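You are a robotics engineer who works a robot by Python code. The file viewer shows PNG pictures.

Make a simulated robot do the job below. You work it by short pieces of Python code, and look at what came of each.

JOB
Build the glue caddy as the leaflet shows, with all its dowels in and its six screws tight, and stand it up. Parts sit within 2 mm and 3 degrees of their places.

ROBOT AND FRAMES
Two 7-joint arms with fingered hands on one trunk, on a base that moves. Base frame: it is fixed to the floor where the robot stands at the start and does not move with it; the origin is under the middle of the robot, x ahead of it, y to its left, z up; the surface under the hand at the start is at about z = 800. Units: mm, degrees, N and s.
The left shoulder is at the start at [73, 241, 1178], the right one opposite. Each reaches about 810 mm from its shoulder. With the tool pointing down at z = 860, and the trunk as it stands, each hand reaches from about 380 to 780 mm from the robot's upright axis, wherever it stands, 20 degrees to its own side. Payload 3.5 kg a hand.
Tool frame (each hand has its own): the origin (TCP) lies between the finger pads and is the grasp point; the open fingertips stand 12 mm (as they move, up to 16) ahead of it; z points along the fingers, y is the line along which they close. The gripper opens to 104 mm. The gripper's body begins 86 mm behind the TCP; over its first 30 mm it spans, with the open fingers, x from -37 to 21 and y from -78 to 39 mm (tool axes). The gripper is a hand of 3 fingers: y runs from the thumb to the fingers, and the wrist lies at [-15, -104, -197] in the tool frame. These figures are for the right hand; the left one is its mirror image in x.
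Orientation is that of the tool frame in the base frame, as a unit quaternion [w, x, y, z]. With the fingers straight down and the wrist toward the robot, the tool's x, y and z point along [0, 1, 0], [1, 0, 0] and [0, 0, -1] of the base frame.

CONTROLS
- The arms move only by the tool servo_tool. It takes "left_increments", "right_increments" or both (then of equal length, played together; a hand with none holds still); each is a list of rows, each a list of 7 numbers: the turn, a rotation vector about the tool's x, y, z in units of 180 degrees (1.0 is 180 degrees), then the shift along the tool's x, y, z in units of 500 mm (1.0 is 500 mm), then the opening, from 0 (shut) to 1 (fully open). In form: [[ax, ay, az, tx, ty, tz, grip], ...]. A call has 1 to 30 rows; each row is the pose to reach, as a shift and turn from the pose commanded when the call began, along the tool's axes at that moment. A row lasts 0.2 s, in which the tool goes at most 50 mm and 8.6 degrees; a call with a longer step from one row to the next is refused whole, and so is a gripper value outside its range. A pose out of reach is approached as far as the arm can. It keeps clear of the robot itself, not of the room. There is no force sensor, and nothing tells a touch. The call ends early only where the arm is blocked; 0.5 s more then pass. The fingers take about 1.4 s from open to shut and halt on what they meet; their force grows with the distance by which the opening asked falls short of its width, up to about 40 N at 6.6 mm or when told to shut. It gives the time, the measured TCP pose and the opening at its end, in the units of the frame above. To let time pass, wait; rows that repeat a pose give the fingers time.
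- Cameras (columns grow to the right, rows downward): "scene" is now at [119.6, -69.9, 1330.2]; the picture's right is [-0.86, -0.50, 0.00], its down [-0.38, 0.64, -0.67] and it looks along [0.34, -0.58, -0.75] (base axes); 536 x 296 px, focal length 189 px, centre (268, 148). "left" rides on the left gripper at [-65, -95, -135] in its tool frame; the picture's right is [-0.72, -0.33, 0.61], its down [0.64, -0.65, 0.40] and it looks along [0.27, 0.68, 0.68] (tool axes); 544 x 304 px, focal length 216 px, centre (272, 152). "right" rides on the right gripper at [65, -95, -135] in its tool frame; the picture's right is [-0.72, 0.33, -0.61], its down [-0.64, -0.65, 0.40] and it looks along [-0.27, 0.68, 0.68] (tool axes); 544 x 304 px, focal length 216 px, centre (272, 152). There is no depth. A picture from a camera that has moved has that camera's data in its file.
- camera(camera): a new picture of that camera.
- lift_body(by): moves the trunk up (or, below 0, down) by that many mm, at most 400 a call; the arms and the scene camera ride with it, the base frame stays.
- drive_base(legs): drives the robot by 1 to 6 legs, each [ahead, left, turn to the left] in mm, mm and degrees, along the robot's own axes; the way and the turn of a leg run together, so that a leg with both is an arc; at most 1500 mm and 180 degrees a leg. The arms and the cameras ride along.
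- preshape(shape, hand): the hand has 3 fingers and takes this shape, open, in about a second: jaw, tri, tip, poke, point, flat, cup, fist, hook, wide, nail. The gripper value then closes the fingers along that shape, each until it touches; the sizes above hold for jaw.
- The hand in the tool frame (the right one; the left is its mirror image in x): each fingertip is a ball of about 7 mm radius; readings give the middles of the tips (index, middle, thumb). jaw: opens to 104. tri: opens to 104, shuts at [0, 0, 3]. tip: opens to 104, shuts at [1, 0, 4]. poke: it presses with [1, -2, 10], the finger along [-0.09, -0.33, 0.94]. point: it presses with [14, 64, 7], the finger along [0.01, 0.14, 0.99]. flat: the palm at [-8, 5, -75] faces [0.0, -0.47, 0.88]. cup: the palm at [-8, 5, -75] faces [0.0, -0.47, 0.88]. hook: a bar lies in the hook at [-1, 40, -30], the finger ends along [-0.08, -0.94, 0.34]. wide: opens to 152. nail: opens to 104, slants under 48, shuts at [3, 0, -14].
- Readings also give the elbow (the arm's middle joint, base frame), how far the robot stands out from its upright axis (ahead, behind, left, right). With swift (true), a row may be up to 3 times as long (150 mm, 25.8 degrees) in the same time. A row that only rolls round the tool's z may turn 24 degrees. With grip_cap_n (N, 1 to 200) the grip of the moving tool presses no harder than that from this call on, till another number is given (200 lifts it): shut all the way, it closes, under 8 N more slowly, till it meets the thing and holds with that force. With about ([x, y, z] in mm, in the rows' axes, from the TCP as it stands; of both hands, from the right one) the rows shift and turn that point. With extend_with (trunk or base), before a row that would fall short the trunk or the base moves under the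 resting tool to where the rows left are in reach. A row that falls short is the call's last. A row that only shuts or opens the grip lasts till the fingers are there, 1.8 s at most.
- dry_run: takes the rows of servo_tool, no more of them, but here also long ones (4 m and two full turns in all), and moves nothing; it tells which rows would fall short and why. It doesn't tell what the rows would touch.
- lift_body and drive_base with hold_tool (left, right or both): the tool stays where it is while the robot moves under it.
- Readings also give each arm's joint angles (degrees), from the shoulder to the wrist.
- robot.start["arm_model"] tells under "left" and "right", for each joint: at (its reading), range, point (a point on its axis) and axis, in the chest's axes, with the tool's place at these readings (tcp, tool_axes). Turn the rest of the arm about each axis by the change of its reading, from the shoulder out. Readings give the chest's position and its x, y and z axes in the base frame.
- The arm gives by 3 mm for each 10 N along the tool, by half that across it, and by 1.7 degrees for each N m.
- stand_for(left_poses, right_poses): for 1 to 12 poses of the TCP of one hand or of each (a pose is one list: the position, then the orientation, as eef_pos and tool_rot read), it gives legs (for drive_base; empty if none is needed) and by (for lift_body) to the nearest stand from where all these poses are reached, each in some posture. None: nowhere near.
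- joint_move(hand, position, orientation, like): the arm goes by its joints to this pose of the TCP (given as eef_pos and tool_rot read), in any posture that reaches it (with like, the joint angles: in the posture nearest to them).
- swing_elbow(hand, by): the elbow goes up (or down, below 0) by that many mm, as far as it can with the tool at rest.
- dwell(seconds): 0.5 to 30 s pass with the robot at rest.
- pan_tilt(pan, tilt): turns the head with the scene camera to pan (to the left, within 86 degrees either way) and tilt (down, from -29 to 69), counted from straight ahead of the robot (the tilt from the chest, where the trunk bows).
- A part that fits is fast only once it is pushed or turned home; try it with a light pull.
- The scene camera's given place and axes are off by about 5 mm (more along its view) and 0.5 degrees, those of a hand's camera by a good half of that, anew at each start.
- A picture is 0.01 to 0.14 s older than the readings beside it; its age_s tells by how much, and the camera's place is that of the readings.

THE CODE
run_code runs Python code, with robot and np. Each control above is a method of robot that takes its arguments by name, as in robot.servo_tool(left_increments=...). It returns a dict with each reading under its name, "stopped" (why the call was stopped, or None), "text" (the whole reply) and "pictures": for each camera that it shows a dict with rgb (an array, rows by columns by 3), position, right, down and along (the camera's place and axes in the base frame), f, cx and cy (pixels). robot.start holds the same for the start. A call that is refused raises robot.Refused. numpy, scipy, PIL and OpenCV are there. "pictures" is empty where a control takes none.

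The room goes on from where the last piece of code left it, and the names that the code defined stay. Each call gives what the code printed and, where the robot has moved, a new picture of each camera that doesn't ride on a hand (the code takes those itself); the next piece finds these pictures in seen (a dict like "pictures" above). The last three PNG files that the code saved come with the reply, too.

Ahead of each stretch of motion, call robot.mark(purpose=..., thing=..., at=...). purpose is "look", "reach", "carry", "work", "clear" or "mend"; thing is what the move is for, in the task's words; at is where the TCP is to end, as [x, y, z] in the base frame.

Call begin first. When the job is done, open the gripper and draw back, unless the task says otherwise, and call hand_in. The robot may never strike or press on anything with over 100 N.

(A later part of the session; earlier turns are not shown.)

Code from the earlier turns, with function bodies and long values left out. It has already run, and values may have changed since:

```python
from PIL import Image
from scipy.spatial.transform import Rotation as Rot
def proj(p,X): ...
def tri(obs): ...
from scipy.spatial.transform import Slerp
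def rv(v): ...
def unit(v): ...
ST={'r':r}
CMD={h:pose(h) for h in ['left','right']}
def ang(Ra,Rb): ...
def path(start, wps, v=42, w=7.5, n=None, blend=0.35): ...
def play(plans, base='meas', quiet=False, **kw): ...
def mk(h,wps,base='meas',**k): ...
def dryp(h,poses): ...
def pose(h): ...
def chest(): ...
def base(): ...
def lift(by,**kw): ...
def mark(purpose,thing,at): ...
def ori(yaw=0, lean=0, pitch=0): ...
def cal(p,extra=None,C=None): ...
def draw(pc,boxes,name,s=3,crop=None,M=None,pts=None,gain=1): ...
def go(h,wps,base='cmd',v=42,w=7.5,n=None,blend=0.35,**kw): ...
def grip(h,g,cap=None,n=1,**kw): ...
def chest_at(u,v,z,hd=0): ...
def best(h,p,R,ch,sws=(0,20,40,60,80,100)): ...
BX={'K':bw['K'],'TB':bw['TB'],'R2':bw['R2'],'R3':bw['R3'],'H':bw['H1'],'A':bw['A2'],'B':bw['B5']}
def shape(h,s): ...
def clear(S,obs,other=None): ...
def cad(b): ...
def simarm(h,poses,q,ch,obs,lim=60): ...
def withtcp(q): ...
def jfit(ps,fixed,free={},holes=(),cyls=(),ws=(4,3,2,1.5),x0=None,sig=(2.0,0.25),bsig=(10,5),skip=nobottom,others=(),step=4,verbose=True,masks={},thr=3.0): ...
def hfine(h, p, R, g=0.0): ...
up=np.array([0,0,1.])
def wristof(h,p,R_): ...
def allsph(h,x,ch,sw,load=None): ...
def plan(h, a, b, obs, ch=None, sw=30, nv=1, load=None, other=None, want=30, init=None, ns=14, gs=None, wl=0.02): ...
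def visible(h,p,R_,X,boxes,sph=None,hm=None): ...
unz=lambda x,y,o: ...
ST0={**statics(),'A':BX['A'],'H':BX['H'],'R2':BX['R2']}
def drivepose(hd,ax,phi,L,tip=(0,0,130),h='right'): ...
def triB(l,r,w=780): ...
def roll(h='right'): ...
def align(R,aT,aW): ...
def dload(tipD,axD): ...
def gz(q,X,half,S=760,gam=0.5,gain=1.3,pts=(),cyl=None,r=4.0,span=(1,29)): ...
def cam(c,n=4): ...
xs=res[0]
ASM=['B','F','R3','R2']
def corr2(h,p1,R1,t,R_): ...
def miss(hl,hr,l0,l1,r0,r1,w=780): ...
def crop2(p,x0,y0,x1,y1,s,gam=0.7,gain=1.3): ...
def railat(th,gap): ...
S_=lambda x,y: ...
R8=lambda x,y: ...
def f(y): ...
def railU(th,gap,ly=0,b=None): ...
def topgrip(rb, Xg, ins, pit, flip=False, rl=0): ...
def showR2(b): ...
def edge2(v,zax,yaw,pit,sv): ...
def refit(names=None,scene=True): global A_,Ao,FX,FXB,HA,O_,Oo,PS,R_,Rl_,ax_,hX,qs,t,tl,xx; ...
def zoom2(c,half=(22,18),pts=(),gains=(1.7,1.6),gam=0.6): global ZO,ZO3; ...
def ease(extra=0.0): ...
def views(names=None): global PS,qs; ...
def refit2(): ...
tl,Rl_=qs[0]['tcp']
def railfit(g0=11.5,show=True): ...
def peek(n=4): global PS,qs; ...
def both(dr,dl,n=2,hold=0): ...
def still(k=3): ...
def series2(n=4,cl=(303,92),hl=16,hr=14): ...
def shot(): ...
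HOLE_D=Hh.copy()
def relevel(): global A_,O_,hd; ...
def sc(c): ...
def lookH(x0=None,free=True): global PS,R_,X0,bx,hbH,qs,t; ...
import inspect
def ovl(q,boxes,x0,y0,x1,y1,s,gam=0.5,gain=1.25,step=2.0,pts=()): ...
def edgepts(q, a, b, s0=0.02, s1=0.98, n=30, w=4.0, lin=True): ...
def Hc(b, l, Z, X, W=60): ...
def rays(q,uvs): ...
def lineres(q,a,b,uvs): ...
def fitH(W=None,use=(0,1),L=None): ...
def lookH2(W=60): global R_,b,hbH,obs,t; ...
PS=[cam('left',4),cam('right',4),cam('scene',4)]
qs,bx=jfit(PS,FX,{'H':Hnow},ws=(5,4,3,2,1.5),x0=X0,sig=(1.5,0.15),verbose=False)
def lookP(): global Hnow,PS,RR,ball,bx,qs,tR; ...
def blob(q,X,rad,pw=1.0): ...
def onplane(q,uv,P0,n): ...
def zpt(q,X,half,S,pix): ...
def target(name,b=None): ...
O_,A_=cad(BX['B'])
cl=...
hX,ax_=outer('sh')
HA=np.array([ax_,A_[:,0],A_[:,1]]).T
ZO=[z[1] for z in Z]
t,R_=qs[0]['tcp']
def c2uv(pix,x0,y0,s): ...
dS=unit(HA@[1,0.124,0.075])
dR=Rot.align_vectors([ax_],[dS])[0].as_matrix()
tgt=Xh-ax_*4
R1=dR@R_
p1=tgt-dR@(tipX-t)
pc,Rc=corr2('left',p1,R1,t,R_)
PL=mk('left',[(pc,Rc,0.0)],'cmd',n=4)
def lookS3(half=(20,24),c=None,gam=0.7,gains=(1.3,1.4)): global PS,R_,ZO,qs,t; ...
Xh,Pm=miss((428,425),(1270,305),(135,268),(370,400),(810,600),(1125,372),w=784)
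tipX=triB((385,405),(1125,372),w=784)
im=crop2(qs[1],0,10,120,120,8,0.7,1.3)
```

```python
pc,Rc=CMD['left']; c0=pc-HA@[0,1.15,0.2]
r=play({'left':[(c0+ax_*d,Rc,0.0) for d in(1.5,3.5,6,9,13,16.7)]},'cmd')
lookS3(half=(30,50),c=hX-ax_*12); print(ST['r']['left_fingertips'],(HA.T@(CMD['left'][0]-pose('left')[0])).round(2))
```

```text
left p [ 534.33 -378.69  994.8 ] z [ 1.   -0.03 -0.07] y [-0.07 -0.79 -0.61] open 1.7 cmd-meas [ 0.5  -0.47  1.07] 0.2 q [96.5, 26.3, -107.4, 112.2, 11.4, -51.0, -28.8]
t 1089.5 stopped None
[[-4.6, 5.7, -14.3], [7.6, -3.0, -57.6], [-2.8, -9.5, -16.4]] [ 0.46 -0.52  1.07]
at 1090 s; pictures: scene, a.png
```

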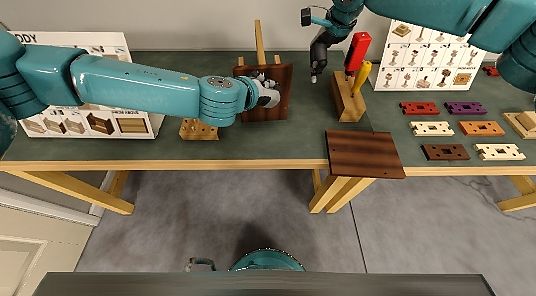

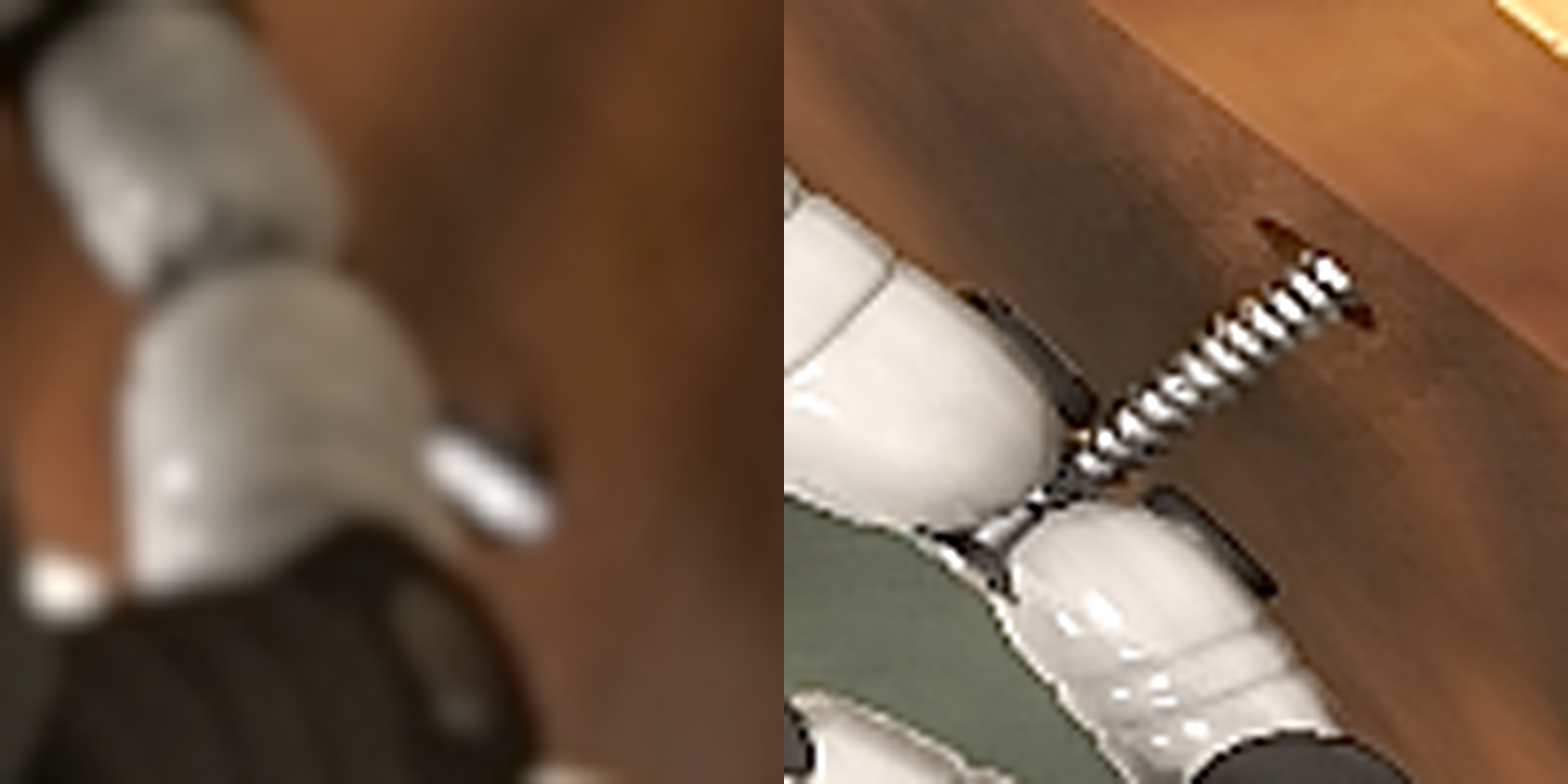

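```python
r=play({'left':[(c0+ax_*d,Rc,0.0) for d in(20,23,25,26)]},'cmd')
lookS3(half=(30,50),c=hX-ax_*12); print(ST['r']['left_fingertips'],(HA.T@(CMD['left'][0]-pose('left')[0])).round(2))
```

```text
left p [ 543.67 -378.11  995.1 ] z [ 1.   -0.03 -0.07] y [-0.07 -0.79 -0.61] open 1.9 cmd-meas [ 0.43 -0.27  0.77] 0.2 q [96.6, 26.0, -107.3, 110.0, 12.0, -49.2, -29.4]
t 1090.6 stopped None
[[-4.6, 5.7, -14.3], [7.6, -3.0, -57.6], [-2.8, -9.5, -16.4]] [ 0.4  -0.3   0.77]
at 1091 s; pictures: scene, a.png
```

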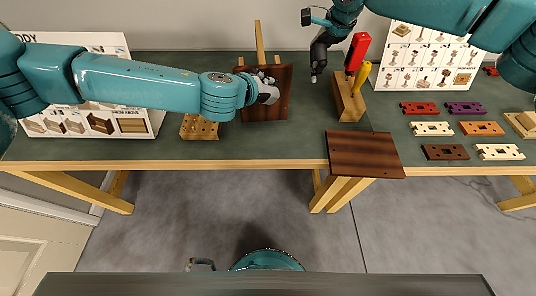

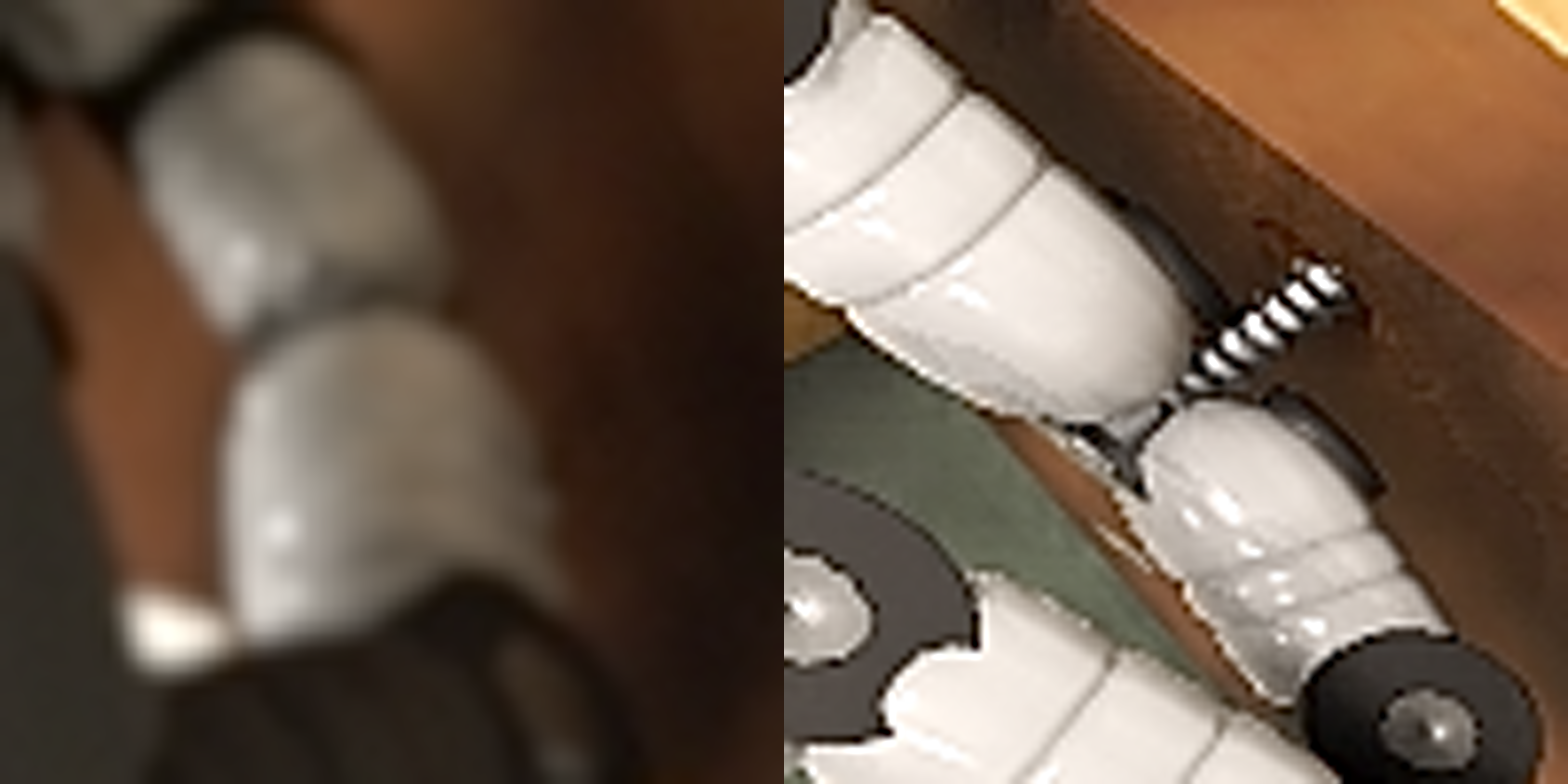

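```python
def onaxis(q,uv,P0=None,a=None):
    P0=hX if P0 is None else P0; a=ax_ if a is None else a
    d=unit(rays(q,[uv])[0]); M=np.array([a,-d]).T; s=np.linalg.lstsq(M,q['position']-P0,rcond=None)[0]; return s[0],np.linalg.norm(M@s-(q['position']-P0))
print('head',onaxis(qs[1],unz(1097-784,457,ZO[1])),'hole',onaxis(qs[1],unz(1318-784,276,ZO[1])))
r=play({'left':[(c0+ax_*d,Rc,0.0) for d in(27.2,28)]},'cmd')
print((HA.T@(CMD['left'][0]-pose('left')[0])).round(2))
grip('left',0.27)
lookS3(half=(30,50),c=hX-ax_*12)
```

```text
head (np.float64(-19.37856406833485), np.float64(0.46758725606965884)) hole (np.float64(-0.04285328548056927), np.float64(0.5677038001931898))
left p [ 544.43 -377.6   996.2 ] z [ 1.   -0.03 -0.07] y [-0.07 -0.79 -0.61] open 2.1 cmd-meas [ 1.66 -0.62 -0.33] 0.2 q [96.7, 25.9, -107.3, 109.8, 12.1, -49.0, -29.4]
t 1091.1 stopped None
[ 1.6  -0.76 -0.33]
left p [ 546.22 -377.75  995.5 ] z [ 1.   -0.03 -0.07] y [-0.07 -0.79 -0.61] open 28.1 cmd-meas [-0.12 -0.46  0.37] 0.2 q [96.7, 25.9, -107.3, 109.5, 12.2, -48.7, -29.5]
t 1092.5 stopped None
tips [[-1.5, 21.6, -14.1], [8.4, -3.6, -47.9], [-3.1, -21.4, -15.0]]
at 1093 s; pictures: scene, a.png
```

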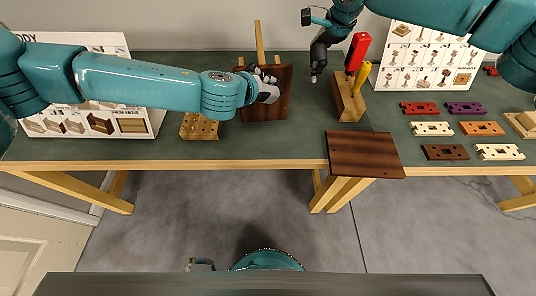

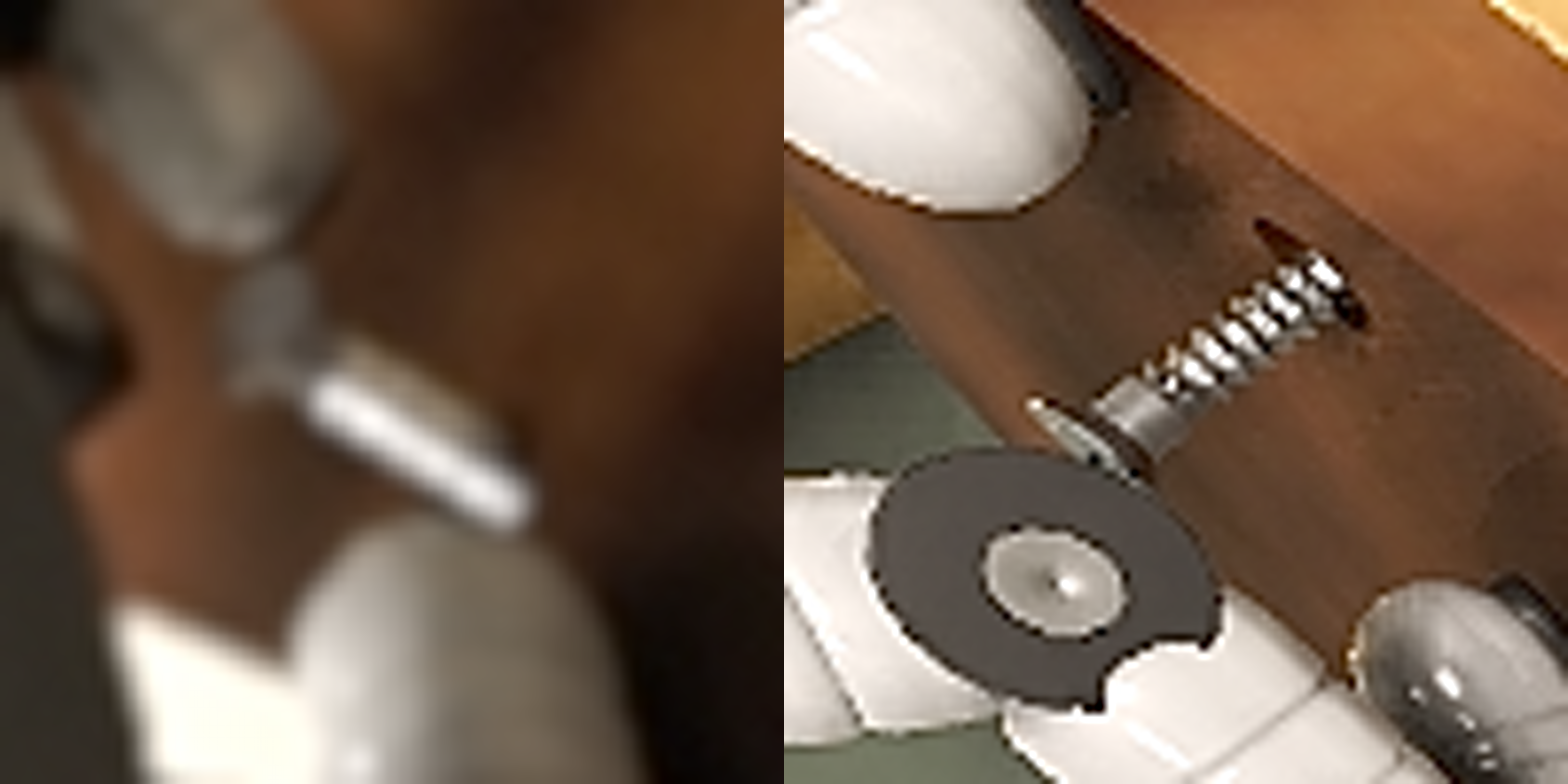

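```python
def railgrip(Xg,ins,pit,rl=0):
    O_,A_=cad(BX['B']); l_,Z_,X_=A_.T; z=-Z_*np.cos(np.radians(pit))+X_*np.sin(np.radians(pit)); y=-l_
    return O_+A_@[0,209.3-ins,Xg],rv(X_*rl)@np.array([np.cross(y,z),y,z]).T
for Xg,ins,pit in((35,25,25),(30,22,15),(42,25,35),(38,25,25)):
    pg,Rg=railgrip(Xg,ins,pit); print(Xg,ins,pit,best('left',pg,Rg,chest())[:2],round(allsph('left',(pg,Rg,0.2),chest(),30)[1]),'clear B',clear(hfine('left',pg,Rg,0.18),{'B':BX['B']}),visible('left',pg,Rg,[hX,hX-ax_*19,hX-ax_*45,O_+A_@[0,209.5,0]],[BX[k] for k in ASM])[0])
for phi in(-30,-15,0,15,30,45,60):
    o=[]
    for L in(35,-18):
        pd,Rd=drivepose(hX,ax_,phi,L,tip=(0,0,160)); bb=best('right',pd,Rd,chest()); o.append((round(allsph('right',(pd,Rd,0.3),chest(),30)[1]),bb[0][:2] if bb else None,wristof('right',pd,Rd).round(0).tolist()))
    print(phi,o)
```

```text
35 25 25 [(42, 80, array([ 91.,  19., -80.,  69.,  86., -51., -46.])), (42, 100, array([ 102.,   19., -101.,   69.,  104.,  -39.,  -47.]))] 511 clear B {'B': np.float64(1.5935260125255475)} [ True  True  True False]
30 22 15 [(37, 80, array([ 93.,  14., -80.,  57.,  99., -59., -52.])), (37, 80, array([ 93.,  14., -80.,  57., -81.,  59., 128.]))] 537 clear B {'B': np.float64(5.685798753371008)} [ True  True  True False]
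42 25 35 [(45, 80, array([ 89.,  22., -81.,  77.,  73., -45., -39.])), (44, 100, array([ 102.,   21., -101.,   77.,   85.,  -32.,  -35.]))] 489 clear B {'B': np.float64(3.2697683712356636)} [ True  True  True False]
38 25 25 [(41, 80, array([ 91.,  18., -80.,  68.,  87., -51., -47.])), (41, 100, array([ 102.,   18., -101.,   68.,  104.,  -40.,  -48.]))] 514 clear B {'B': np.float64(4.460829579734341)} [ True  True  True False]
-30 [(295, (13, 0), [161.0, -502.0, 956.0]), (325, (20, 0), [214.0, -497.0, 956.0])]
-15 [(272, (8, 0), [161.0, -509.0, 983.0]), (304, (15, 0), [214.0, -504.0, 983.0])]
0 [(252, (4, 0), [161.0, -508.0, 1010.0]), (287, (11, 0), [214.0, -504.0, 1010.0])]
15 [(238, None, [161.0, -501.0, 1037.0]), (275, (9, 0), [214.0, -496.0, 1037.0])]
30 [(232, None, [160.0, -487.0, 1060.0]), (269, (7, 0), [212.0, -482.0, 1060.0])]
45 [(234, None, [158.0, -467.0, 1079.0]), (271, (8, 0), [211.0, -463.0, 1079.0])]
60 [(244, (2, 0), [156.0, -444.0, 1093.0]), (279, (10, 0), [209.0, -439.0, 1093.0])]
at 1093 s; pictures: none, as the robot has not moved
```

```python
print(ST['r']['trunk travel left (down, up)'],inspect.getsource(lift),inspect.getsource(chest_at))
bp,bh=base()
for zc in(1250,1290,1330):
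    ch=chest_at(bp[0],bp[1],zc,bh); print(zc,ch[0].round(0))
    pg,Rg=railgrip(40,25,30); print('  left',best('left',pg,Rg,ch)[:2],round(allsph('left',(pg,Rg,0.2),ch,30)[1]))
    for phi in(0,20,40,60):
        o=[]
        for L in(35,-18):
            pd,Rd=drivepose(hX,ax_,phi,L,tip=(0,0,160)); bb=best('right',pd,Rd,ch); o.append((round(allsph('right',(pd,Rd,0.3),ch,30)[1]),bb[0] if bb else None))
        print('  ',phi,o)
```

```text
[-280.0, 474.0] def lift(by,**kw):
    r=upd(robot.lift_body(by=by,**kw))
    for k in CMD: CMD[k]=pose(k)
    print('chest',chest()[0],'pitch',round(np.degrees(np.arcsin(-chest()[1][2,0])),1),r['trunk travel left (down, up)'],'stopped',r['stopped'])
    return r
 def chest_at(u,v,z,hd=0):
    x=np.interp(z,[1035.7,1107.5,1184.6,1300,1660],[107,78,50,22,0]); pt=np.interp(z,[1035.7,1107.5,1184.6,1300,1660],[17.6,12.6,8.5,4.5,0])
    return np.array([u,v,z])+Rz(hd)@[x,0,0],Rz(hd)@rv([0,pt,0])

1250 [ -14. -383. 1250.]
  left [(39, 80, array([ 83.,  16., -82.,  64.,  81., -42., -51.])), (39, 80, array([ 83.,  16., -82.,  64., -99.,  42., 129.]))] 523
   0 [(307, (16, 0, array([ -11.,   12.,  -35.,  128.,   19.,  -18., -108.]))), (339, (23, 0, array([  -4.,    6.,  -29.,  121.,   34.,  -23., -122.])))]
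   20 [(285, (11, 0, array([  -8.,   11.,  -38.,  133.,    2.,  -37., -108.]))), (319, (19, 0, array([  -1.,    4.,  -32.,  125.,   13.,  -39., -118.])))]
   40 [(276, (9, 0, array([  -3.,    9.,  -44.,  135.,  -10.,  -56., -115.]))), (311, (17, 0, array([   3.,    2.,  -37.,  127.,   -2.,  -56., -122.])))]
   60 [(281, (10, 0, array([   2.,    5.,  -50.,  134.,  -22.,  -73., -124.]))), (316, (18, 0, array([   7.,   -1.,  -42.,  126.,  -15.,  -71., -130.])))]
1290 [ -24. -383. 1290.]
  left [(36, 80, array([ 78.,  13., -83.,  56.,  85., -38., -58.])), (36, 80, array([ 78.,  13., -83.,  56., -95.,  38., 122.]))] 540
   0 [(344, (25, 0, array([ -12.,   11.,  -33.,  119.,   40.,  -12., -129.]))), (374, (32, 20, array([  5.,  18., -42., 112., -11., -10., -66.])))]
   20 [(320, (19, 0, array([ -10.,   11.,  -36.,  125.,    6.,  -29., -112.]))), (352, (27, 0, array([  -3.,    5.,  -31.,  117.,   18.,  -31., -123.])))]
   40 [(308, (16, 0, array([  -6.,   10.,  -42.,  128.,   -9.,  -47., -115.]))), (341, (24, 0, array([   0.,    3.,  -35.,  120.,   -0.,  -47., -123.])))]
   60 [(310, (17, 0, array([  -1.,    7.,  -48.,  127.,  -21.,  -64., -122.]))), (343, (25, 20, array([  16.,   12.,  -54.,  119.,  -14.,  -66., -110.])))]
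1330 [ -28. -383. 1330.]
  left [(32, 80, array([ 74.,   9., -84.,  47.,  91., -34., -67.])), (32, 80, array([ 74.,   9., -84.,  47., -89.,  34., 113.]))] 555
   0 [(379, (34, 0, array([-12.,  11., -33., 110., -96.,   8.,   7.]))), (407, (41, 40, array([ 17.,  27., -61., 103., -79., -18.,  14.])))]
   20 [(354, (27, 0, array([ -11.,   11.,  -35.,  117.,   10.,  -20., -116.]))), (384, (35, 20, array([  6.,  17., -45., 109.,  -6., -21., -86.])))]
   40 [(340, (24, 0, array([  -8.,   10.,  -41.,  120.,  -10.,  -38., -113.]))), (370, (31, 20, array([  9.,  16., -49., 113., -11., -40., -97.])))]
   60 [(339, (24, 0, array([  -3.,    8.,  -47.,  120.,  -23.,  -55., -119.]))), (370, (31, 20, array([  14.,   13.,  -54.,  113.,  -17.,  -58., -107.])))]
at 1093 s; pictures: none, as the robot has not moved
```

```python
obs=dict(ST0); obs.update({k:BX[k] for k in ASM}); obs['screw']=(hX-ax_*10,HA,(20,9,9))
pg,Rg=railgrip(40,25,30)
pl,Rl0=CMD['left']; s1=(pl-ax_*32,Rl0,0.27); preL=(pg-Rg[:,2]*58+up*10,Rg,0.27)
sl=Slerp([0,1],Rot.from_matrix([Rl0,Rg])); print(ang(Rl0,Rg))
WL=plan('left',s1,preL,obs,want=25,sw=80,init=[(np.array([505,-368,1050.]),sl(0.45).as_matrix(),0.27)],ns=14)
PL=mk('left',[s1]+WL,'cmd'); simarm('left',PL,np.array(ST['r']['left_joint angles']),chest(),obs); dryp('left',PL)
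print([round(min(clear(hfine('left',*x),{k:obs[k] for k in ASM+['screw']}).values())) for x in PL])
a=(*CMD['right'],0.0); preR=(np.array([675,-668,1068.]),ori(9),0.0)
WR=plan('right',a,preR,obs,want=25,sw=80,init=[(np.array([600,-570,1060.]),Slerp([0,1],Rot.from_matrix([a[1],preR[1]]))(0.5).as_matrix(),0.0)],ns=14)
PR=mk('right',WR,'cmd'); simarm('right',PR,np.array(ST['r']['right_joint angles']),chest(),obs); dryp('right',PR)
n=max(len(PL),len(PR)); ex=lambda P:P+[P[-1]]*(n-len(P))
print([round(clear(allsph('left',x,chest(),80)[0],{},allsph('right',y,chest(),80)[0])['other']) for x,y in zip(ex(PL),ex(PR))])
```

```text
68.85003070289163
via [([488.0, -423.0, 1082.0], 3)] viol 0.4
 n 11 err 0.0 jm 27 [ 98.  24. -83.  82.  82. -52. -34.] sw 84 elbow [ 311.  -51. 1188.] {'B': (21, 0), 'H': (40, 0), 'screw': (14, 0)}
every row is in reach
left fingertips at the last pose, as now bent (base frame): [[382.0, -572.0, 1056.0], [381.0, -545.0, 1090.0], [393.0, -531.0, 1056.0]]
[3, 17, 34, 49, 61, 64, 55, 40, 29, 22, 20]
via [([600.0, -570.0, 1060.0], 0)] viol 0.0
 n 7 err 0.0 jm 39 [107.  27. -91.  41.  89. -61.   6.] sw 90 elbow [ 300. -738. 1226.] {'red': (46, 6)}
every row is in reach
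right fingertips at the last pose, as now bent (base frame): [[382.0, -868.0, 1066.0], [375.0, -879.0, 1116.0], [379.0, -864.0, 1110.0]]
[100, 123, 142, 158, 160, 174, 182, 184, 187, 193, 197]
at 1093 s; pictures: scene
```

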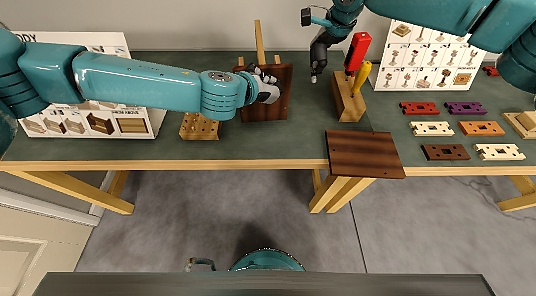

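```python
PL=mk('left',[s1,(np.array([512,-372,1055.]),sl(0.5).as_matrix(),0.27),preL],'cmd')
cl=[round(min(clear(hfine('left',*x),{k:obs[k] for k in ASM+['screw']}).values())) for x in PL]; print(cl); assert min(cl[1:])>10
mark('reach','screwdriver',[675,-668,965])
r=play({'left':PL,'right':PR},'cmd'); print('short' in r['text'])
shape('right','jaw'); shape('left','jaw')
def lookDrv(z=1026):
    global qs,PS,t,R_,ZO
    PS=[cam('scene',6),cam('right',8)]
    qs,_=jfit(PS,{'TB':BX['TB']},{},ws=(4,3,2,1.5),x0=[xs,np.zeros(6)],sig=(1.5,0.15),verbose=True); t,R_=qs[1]['tcp']; print('cmd-true',(CMD['right'][0]-t).round(1))
    X=np.array([HOLE_D[0],HOLE_D[1],z]); Z=[gz(qs[0],X-up*50,32,S=780,gam=0.7,gain=1.1,pts=[X,HOLE_D]),gz(qs[1],X-up*30,60,S=780,gam=0.7,gain=1.2,pts=[X,HOLE_D])]; ZO=[z_[1] for z_ in Z]
    Image.fromarray(np.hstack([z_[0] for z_ in Z])).save('a.png')
lookDrv()
```

```text
[3, 9, 9, 15, 25, 31, 28, 22, 20, 20, 20]
Traceback (most recent call last):
  File "code719", line 2, in <module>
    cl=[round(min(clear(hfine('left',*x),{k:obs[k] for k in ASM+['screw']}).values())) for x in PL]; print(cl); assert min(cl[1:])>10
                                                                                                                       ^^^^^^^^^^^^^^
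AssertionError
at 1093 s; pictures: none, as the robot has not moved
```

```python
s1=(pl-ax_*44,Rl0,0.27)
PL=mk('left',[s1,(np.array([503,-374,1058.]),sl(0.5).as_matrix(),0.27),preL],'cmd')
cl=[round(min(clear(hfine('left',*x),{k:obs[k] for k in ASM+['screw']}).values())) for x in PL]; print(cl); assert min(cl[1:])>10
mark('reach','screwdriver',[675,-668,965])
r=play({'left':PL,'right':PR},'cmd'); print('short' in r['text'])
shape('right','jaw'); shape('left','jaw')
def lookDrv(z=1026):
    global qs,PS,t,R_,ZO
    PS=[cam('scene',6),cam('right',8)]
    qs,_=jfit(PS,{'TB':BX['TB']},{},ws=(4,3,2,1.5),x0=[xs,np.zeros(6)],sig=(1.5,0.15),verbose=True); t,R_=qs[1]['tcp']; print('cmd-true',(CMD['right'][0]-t).round(1))
    X=np.array([HOLE_D[0],HOLE_D[1],z]); Z=[gz(qs[0],X-up*50,32,S=780,gam=0.7,gain=1.1,pts=[X,HOLE_D]),gz(qs[1],X-up*30,60,S=780,gam=0.7,gain=1.2,pts=[X,HOLE_D])]; ZO=[z_[1] for z_ in Z]
    Image.fromarray(np.hstack([z_[0] for z_ in Z])).save('a.png')
lookDrv()
```

```text
[3, 14, 18, 20, 27, 34, 36, 32, 24, 21, 20, 20]
left p [ 571.6 -367.7 1044.1] z [ 0.5   0.05 -0.87] y [ 0.09 -1.   -0.01] open 28.6 cmd-meas [ 0.47 -1.42  0.63] 0.53 q [100.8, 23.7, -86.3, 82.6, 84.1, -49.4, -33.4]
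right p [ 672.99 -669.15 1067.3 ] z [-0. -0. -1.] y [ 0.99  0.15 -0.  ] open 0.1 cmd-meas [2.01 1.15 0.7 ] 0.17 q [107.2, 27.4, -91.4, 41.1, 90.0, -61.2, 5.5]
t 1095.4 stopped None
False
jaw 97.1 [[5.6, 52.7, 4.8], [-10.9, 56.9, 4.3], [-0.6, -56.5, 2.4]]
jaw 95.5 [[-5.6, 57.0, 3.4], [10.9, 51.8, 5.8], [-0.2, -57.8, 1.6]]
scene [-0.09  0.68 -0.23 -0.02  0.01  0.02] [(41, 0.06), 0, 0]
right [-0.48  0.8  -0.89 -0.07 -0.05  0.  ] [(68, 0.07), 0, 0]
cmd-true [2.7 0.5 0.3]
at 1098 s; pictures: scene, a.png
```

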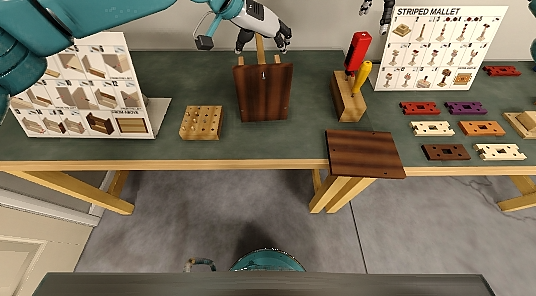

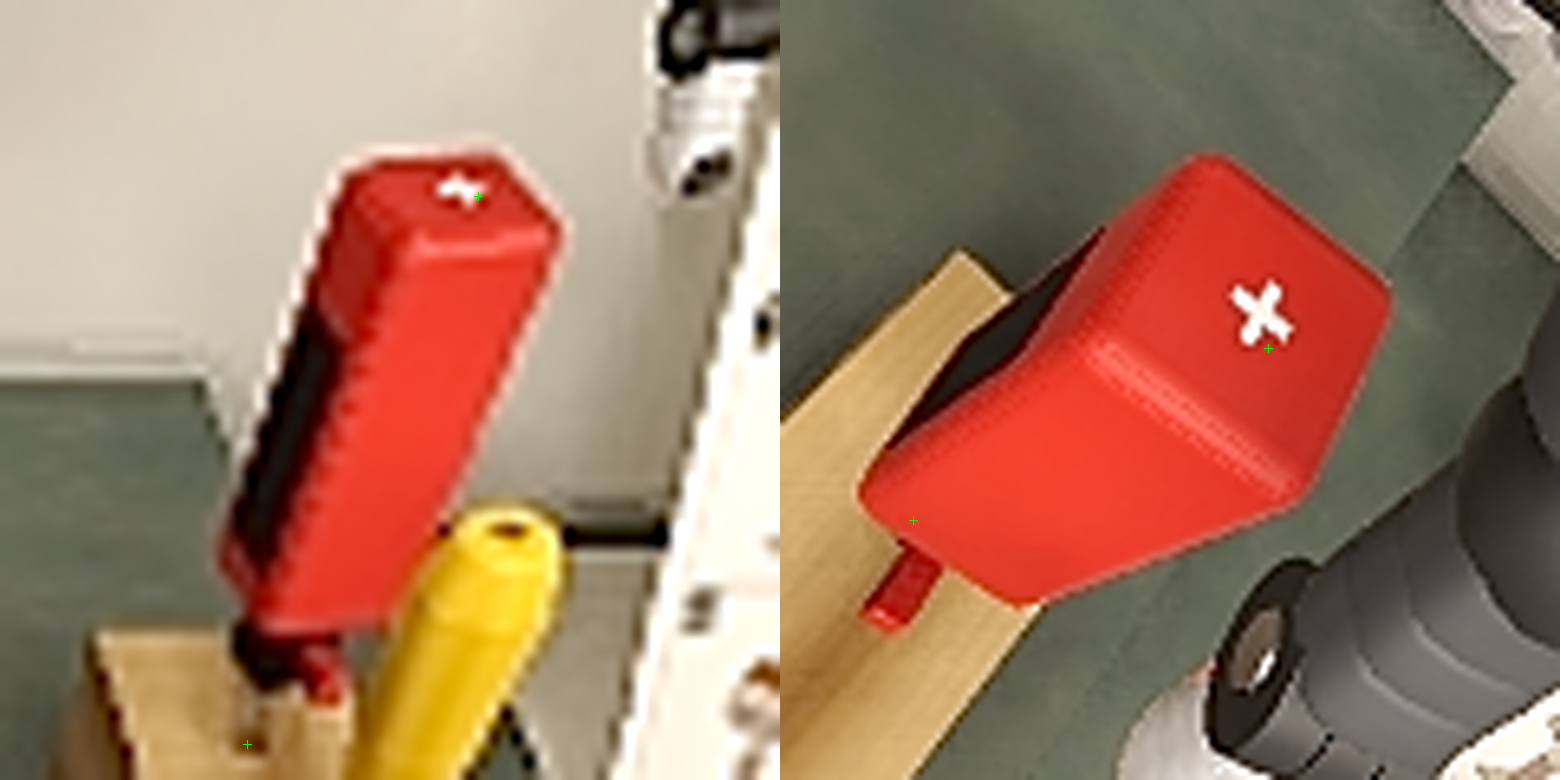

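```python
def drvtop(c,cs,z=1026,w=780):
    f=lambda p,zz:onplane(qs[1],unz(p[0]-w,p[1],ZO[1]),np.array([0,0,zz]),up)
    C=f(c,z); P=[f(p,z-2) for p in cs]; print('top',C.round(1),[p[:2].round(1).tolist() for p in P])
    ys=[(np.degrees(np.arctan2(*(P[(i+1)%len(P)]-P[i])[1::-1]))+45)%90-45 for i in range(len(P))]; print('yaws',np.round(ys,1),[round(np.linalg.norm(P[(i+1)%len(P)]-P[i]),1) for i in range(len(P))]); return C,np.mean(ys)
Ctop,yw=drvtop((1262,314),[(1208,152),(1395,292),(1302,500),(1085,345)])
X,e=tri([(qs[0],*unz(460,188,ZO[0])),(qs[1],*unz(1262-780,314,ZO[1]))]); print(X,e)
```

```text
top [ 678.1 -663.6 1026. ] [[692.4, -641.9], [699.3, -679.2], [662.7, -685.5], [656.7, -647.4]]
yaws [10.4  9.8  9.   8.8] [np.float64(37.9), np.float64(37.1), np.float64(38.5), np.float64(36.1)]
[ 677.84 -663.69 1026.3 ] [array([-0., -0.]), array([0. , 0.1])]
at 1098 s; pictures: none, as the robot has not moved
```

```python
axd=unit(HOLE_D-Ctop); Rd=align(ori(yw),[0,0,1],axd); pdg=Ctop+axd*61
pc,Rc=corr2('right',pdg,Rd,t,R_)
PR=mk('right',[(pc-axd*70,Rc,0.75),(pc,Rc,0.66)],'cmd',n=6); dryp('right',PR)
r=play({'right':PR},'cmd'); print('short' in r['text'])
r=grip('right',0.0,cap=40); print(roll(),(CMD['right'][0]-pose('right')[0]).round(1))
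p=cam('right',4); Image.fromarray(crop2(p,0,0,544,304,2,0.8,1.1)).save('a.png')
```

```text
every row is in reach
right fingertips at the last pose, as now bent (base frame): [[443.0, -874.0, 960.0], [444.0, -891.0, 961.0], [330.0, -856.0, 965.0]]
right p [ 679.47 -664.86  965.8 ] z [-0.01 -0.02 -1.  ] y [ 0.98  0.17 -0.02] open 67.6 cmd-meas [ 0.1   0.21 -0.49] 0.22 q [96.5, 26.1, -90.6, 40.0, 85.9, -52.1, 5.2]
t 1102.0 stopped None
False
right p [ 679.   -665.04  965.8 ] z [-0.01 -0.02 -1.  ] y [ 0.99  0.17 -0.02] open 29.1 cmd-meas [ 0.57  0.4  -0.49] 0.17 q [96.5, 26.1, -90.7, 40.0, 85.9, -52.2, 5.2]
t 1104.2 stopped None
tips [[2.9, 23.6, 4.3], [-10.8, 22.6, 3.6], [-0.1, -27.0, 2.6]]
4.402969084338662 [ 0.6  0.4 -0.5]
at 1104 s; pictures: scene, a.png
```

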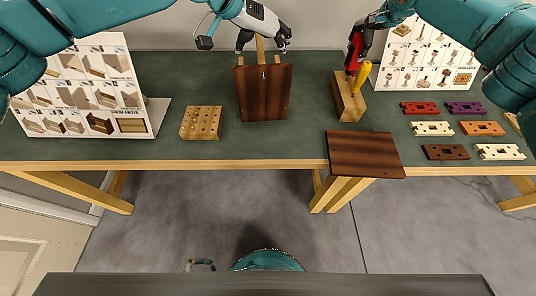

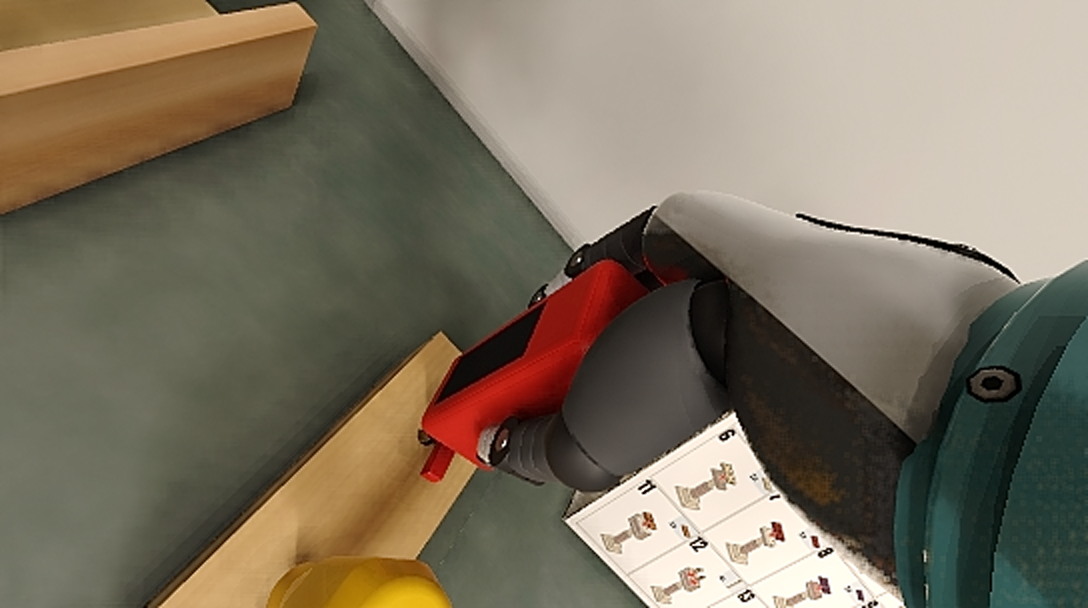

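```python
tipD=np.array([-1.,-1.5,160.]); axD=np.array([0,0,1.]); ld=dload(tipD,axD)
obs=dict(ST0); obs.pop('red'); obs.update({k:BX[k] for k in ASM}); obs['screw']=(hX-ax_*10,HA,(20,9,9))
pr,Rr=CMD['right']; u1=(pr-axd*97,Rr,0.0)
chH=chest_at(bp[0],bp[1],1290,bh)
pD,RDv=drivepose(hX,ax_,25,36,tip=tipD); print(pD,ang(Rr,RDv))
sl=Slerp([0,1],Rot.from_matrix([Rr,RDv]))
othL=allsph('left',(pg,Rg,0.3),chH,80)[0]
WR=plan('right',u1,(pD,RDv,0.0),obs,ch=chest_at(bp[0],bp[1],1240,bh),want=30,sw=40,load=ld,other=othL,init=[(np.array([590,-700,1110.]),sl(0.35).as_matrix(),0.0),(np.array([400,-540,1030.]),sl(0.85).as_matrix(),0.0)],ns=20)
PA=mk('right',[u1,WR[0]],'cmd'); q_=simarm('right',PA,np.array(ST['r']['right_joint angles']),chest(),obs); dryp('right',PA)
PB2=path(WR[0],WR[1:]); simarm('right',PB2,q_,chH,obs)
lc=lambda P:[round(min(clear(np.c_[x[0]+ld[:,:3]@x[1].T,ld[:,3]],obs,othL).values())) for x in P]
print(lc(PA),lc(PB2))
```

```text
[ 347.79 -387.18  993.66] 131.79795617781372
via [([609.0, -675.0, 1129.0], 8), ([361.0, -553.0, 1016.0], 24)] viol 0.6
 n 11 err 0.0 jm 36 [114.  55. -96. 100.  53. -50.   6.] sw 92 elbow [ 213. -853. 1233.] {'yellow': (37, 0)}
every row is in reach
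right fingertips at the last pose, as now bent (base frame): [[340.0, -844.0, 1128.0], [342.0, -853.0, 1137.0], [294.0, -863.0, 1121.0]]
 n 15 err 0.0 jm 17 [  61.   31. -113.  126.  -37.  -65.  -14.] sw 81 elbow [ 216. -755. 1128.] {}
[-35, -7, 24, 40, 52, 53, 51, 42, 35, 29, 27] [33, 43, 46, 37, 31, 30, 33, 46, 67, 99, 92, 53, 35, 20, 13]
at 1104 s; pictures: scene
```

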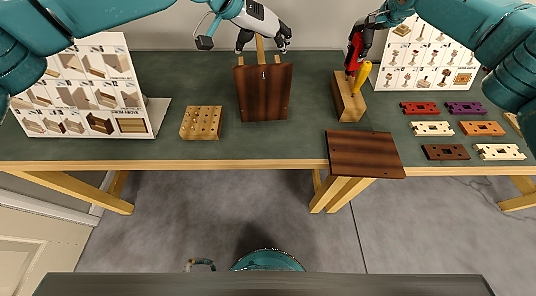

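```python
PA=[(pr-axd*d,Rr,0.0) for d in(8,28,55,80)]+path((pr-axd*80,Rr,0.0),[(pr-axd*105,Rr,0.0),WR[0]])[0:]
print(lc(PA)); dryp('right',PA)
mark('carry','screwdriver',pD)
r=play({'right':PA},'cmd'); print('short' in r['text'],ST['r']['right_fingertips'])
cR,cL=CMD['right'],CMD['left']
r=lift(100,hold_tool='both'); print(r['text'][:200]); print(pose('right')[0]-cR[0],pose('left')[0]-cL[0],ST['r']['right_joint angles'],ST['r']['left_joint angles'])
PB2=mk('right',WR[1:],'cmd'); simarm('right',PB2,np.array(ST['r']['right_joint angles']),chest(),obs); dryp('right',PB2); print(lc(PB2))
```

```text
[-37, -38, -12, 13, 34, 46, 56, 56, 52, 43, 35, 30, 27]
every row is in reach
right fingertips at the last pose, as now bent (base frame): [[340.0, -844.0, 1128.0], [342.0, -853.0, 1137.0], [294.0, -863.0, 1121.0]]
right p [ 609.78 -674.38 1129.2 ] z [ 0.57 -0.39 -0.72] y [0.7  0.69 0.18] open 26.4 cmd-meas [-0.75 -0.14 -0.17] 0.43 q [116.6, 54.3, -99.9, 99.6, 54.3, -48.1, 7.0]
t 1107.2 stopped None
False [[2.0, 23.0, 3.8], [-13.4, 23.0, 3.2], [-2.3, -26.6, 3.2]]
chest [ -21.5  -383.33 1284.3 ] pitch 4.2 [-380.0, 374.0] stopped None
t: 1109.5
left_eef_pos: [396.7, -553.0, 1042.3]
left_tool_rot: [0.035, 0.956, -0.139, 0.257]
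left_opening: 98.9
left_shape: jaw
left_fingertips: [[-6.4, 59.1, 2.9], [11.5, 58.0, 4.0], [0.0, -58.2, 1.5
[-0.48 -0.02 -1.63] [ 0.35  0.99 -2.43] [101.7, 51.1, -104.4, 94.3, 38.6, -38.7, 18.6] [87.7, 20.0, -91.2, 73.0, 82.5, -38.9, -40.4]
 n 15 err 0.0 jm 16 [  65.   29. -117.  127.  -36.  -68.  -12.] sw 85 elbow [ 231. -749. 1135.] {}
every row is in reach
right fingertips at the last pose, as now bent (base frame): [[193.0, -470.0, 982.0], [194.0, -464.0, 996.0], [179.0, -510.0, 1009.0]]
[33, 44, 44, 35, 30, 28, 32, 46, 67, 99, 93, 54, 35, 20, 13]
at 1109 s; pictures: scene
```

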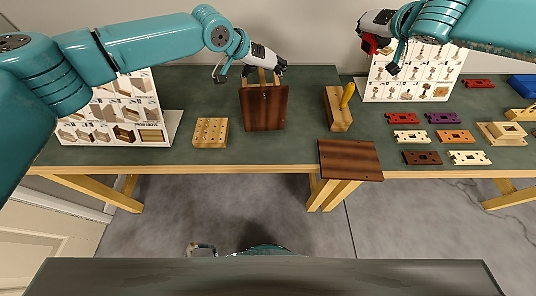

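```python
pg,Rg=railgrip(43,25,30)
PL=mk('left',[(pg-Rg[:,2]*25,Rg,0.6),(pg,Rg,0.4)],'cmd',n=8); dryp('left',PL)
r=play({'right':PB2,'left':PL},'cmd'); print('short' in r['text'],ST['r']['right_fingertips'])
refit(names=ASM); print([q['x'].round(2) for q in qs],'cmd-true L',(HA.T@(CMD['left'][0]-tl)).round(1),'R',(HA.T@(CMD['right'][0]-t)).round(1),'left tcp in caddy',(A_.T@(tl-O_)).round(1))
Image.fromarray(np.vstack([draw(p,{k:BX[k] for k in ASM},None,2,gain=1.2,pts=[hX,t+R_@tipD]) for p in qs[:2]])).save('b.png')
zoom2(hX-ax_*24,(36,22),pts=[hX,hX-ax_*19.3,t+R_@tipD],gains=(1.4,1.4))
```

```text
every row is in reach
left fingertips at the last pose, as now bent (base frame): [[406.0, -619.0, 981.0], [420.0, -623.0, 989.0], [445.0, -507.0, 985.0]]
right p [ 351.28 -386.31  993.3 ] z [1.   0.08 0.01] y [-0.07  0.9  -0.42] open 25.7 cmd-meas [-3.49 -0.87  0.36] 0.5 q [63.7, 29.2, -116.2, 125.7, -36.5, -67.5, -11.8]
left p [ 602.96 -368.41  986.8 ] z [ 0.5   0.04 -0.87] y [ 0.08 -1.    0.01] open 41.2 cmd-meas [ 0.99  1.99 -2.3 ] 0.29 q [79.6, 13.0, -87.3, 55.2, 90.0, -35.9, -59.1]
t 1113.0 stopped None
False [[9.3, 23.3, 3.6], [-11.0, 22.8, 4.7], [2.0, -27.2, 2.7]]
assembly moved [ 1.2  -1.24  0.35 -0.    0.11  0.22]
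[array([-1.24, -0.42,  1.21, -0.08, -0.07, -0.09]), array([-0.11,  0.14, -0.56,  0.02, -0.05, -0.02])] cmd-true L [-0.1  2.5 -2.5] R [-4.1  0.1 -0.5] left tcp in caddy [ -1.4 186.6  41.9]
at 1113 s; pictures: scene, b.png, a.png
```

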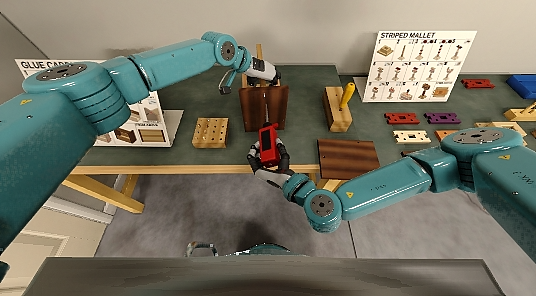

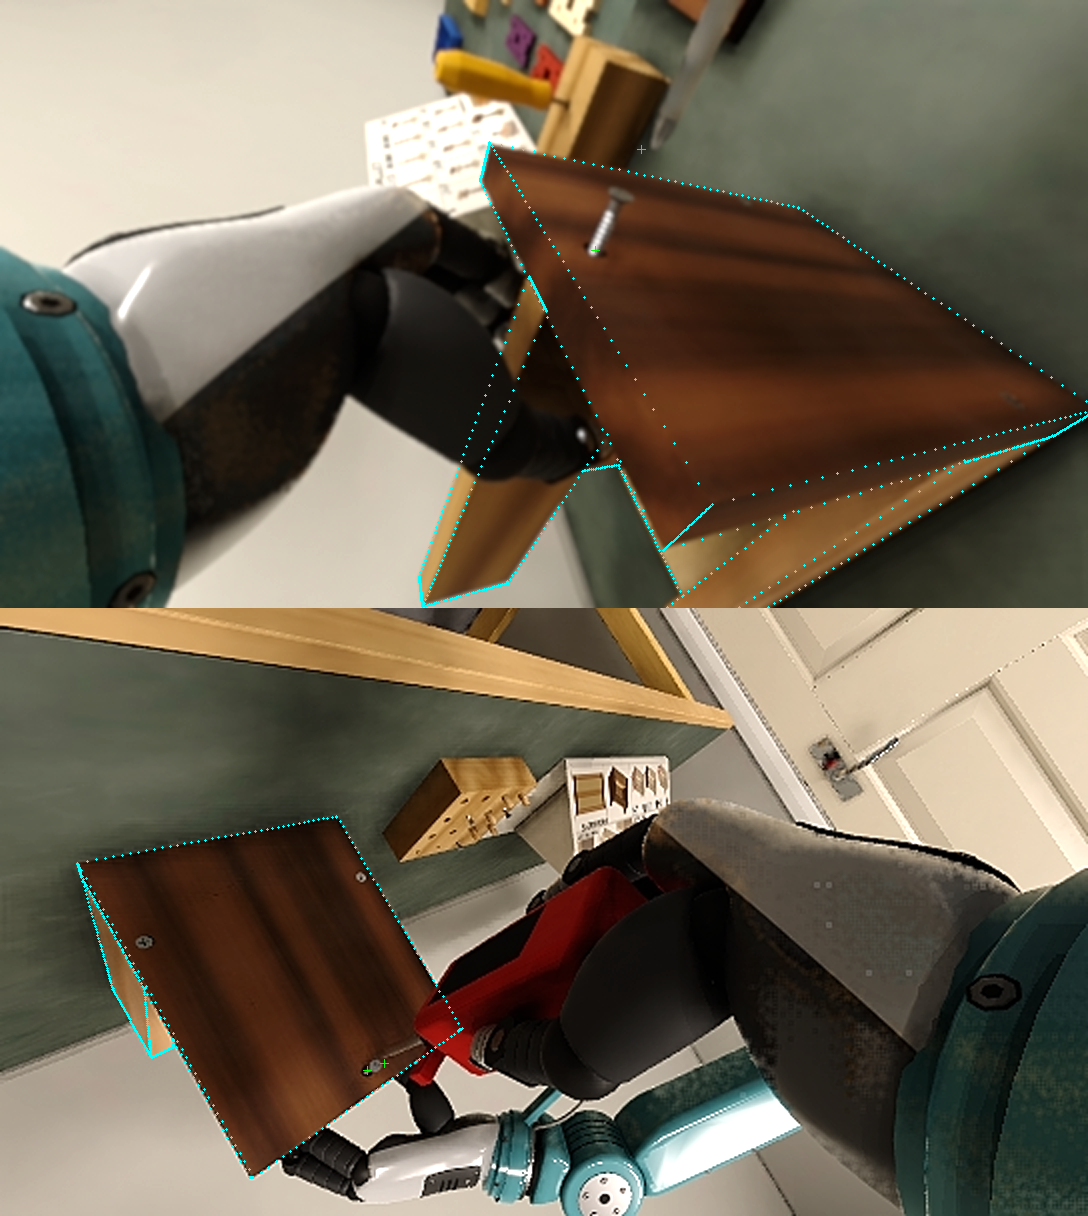

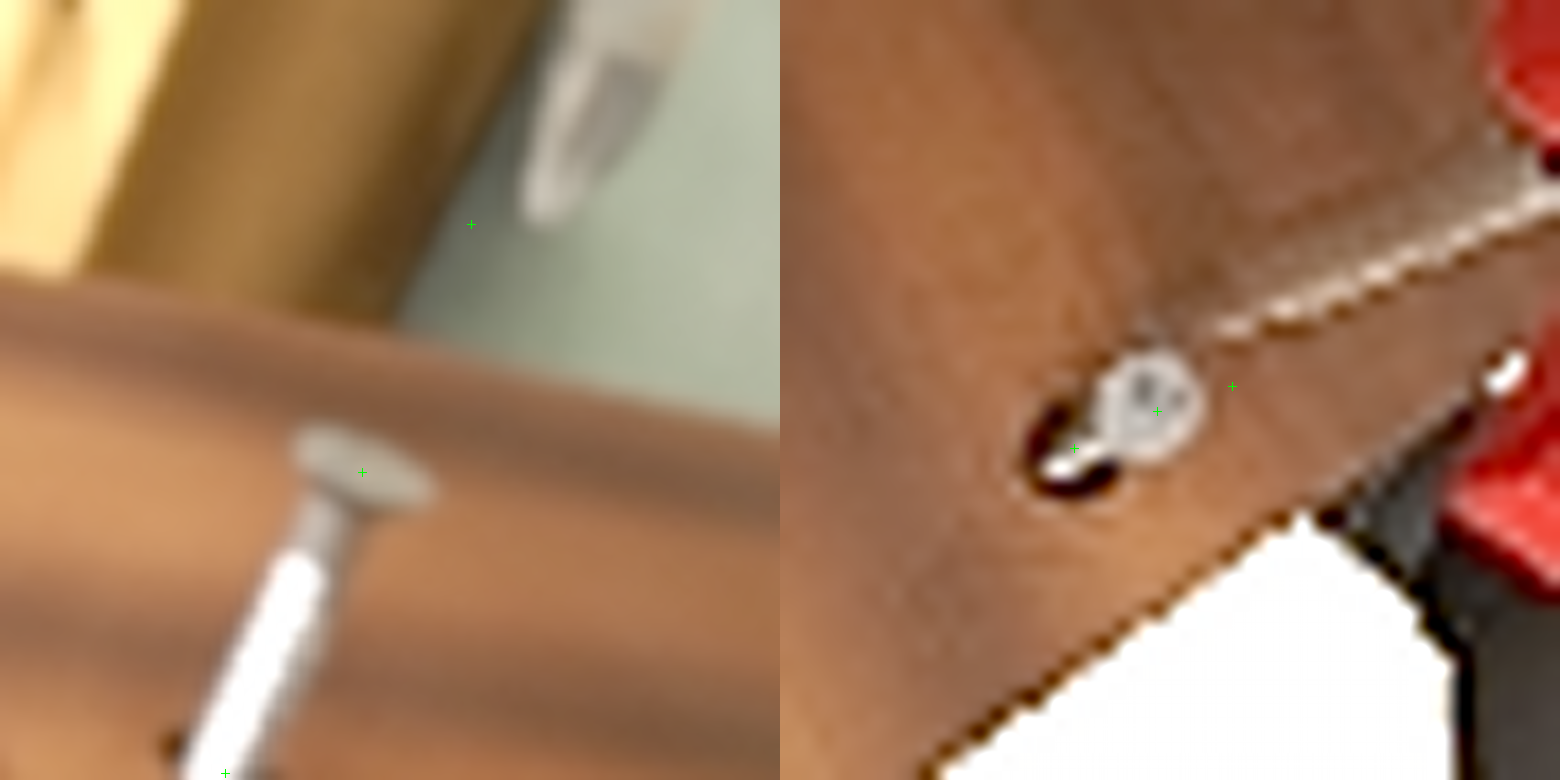

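```python
pl,Rl0=CMD['left']; mark('work','handle rail',pl)
r=go('left',[(pl+A_@[0.6,-2,-2.0],Rl0,0.3)],n=1,quiet=True)
r=grip('left',0.0,cap=40); print((HA.T@(CMD['left'][0]-pose('left')[0])).round(1))
refit(names=ASM); print('left tcp in caddy',(A_.T@(tl-O_)).round(1))
zoom2(hX-ax_*30,(44,22),pts=[hX,hX-ax_*19.3],gains=(1.4,1.4))
Image.fromarray(crop2(qs[0],220,40,420,260,4,0.6,1.3)).save('b.png')
```

```text
left p [ 601.78 -365.97  985.  ] z [ 0.5   0.04 -0.87] y [ 0.08 -1.    0.  ] open 15.1 cmd-meas [ 0.12 -0.03 -2.5 ] 0.24 q [79.5, 13.5, -87.5, 56.0, 89.6, -35.7, -58.6]
t 1115.1 stopped None
tips [[-3.1, 13.1, 2.3], [10.2, 14.2, 2.9], [0.7, -12.8, 1.6]]
[ 0.1 -0.  -2.5]
assembly moved [ 0.72  0.67  0.04 -0.08 -0.05  0.05]
left tcp in caddy [ -0.6 184.2  39.8]
at 1115 s; pictures: scene, a.png, b.png
```

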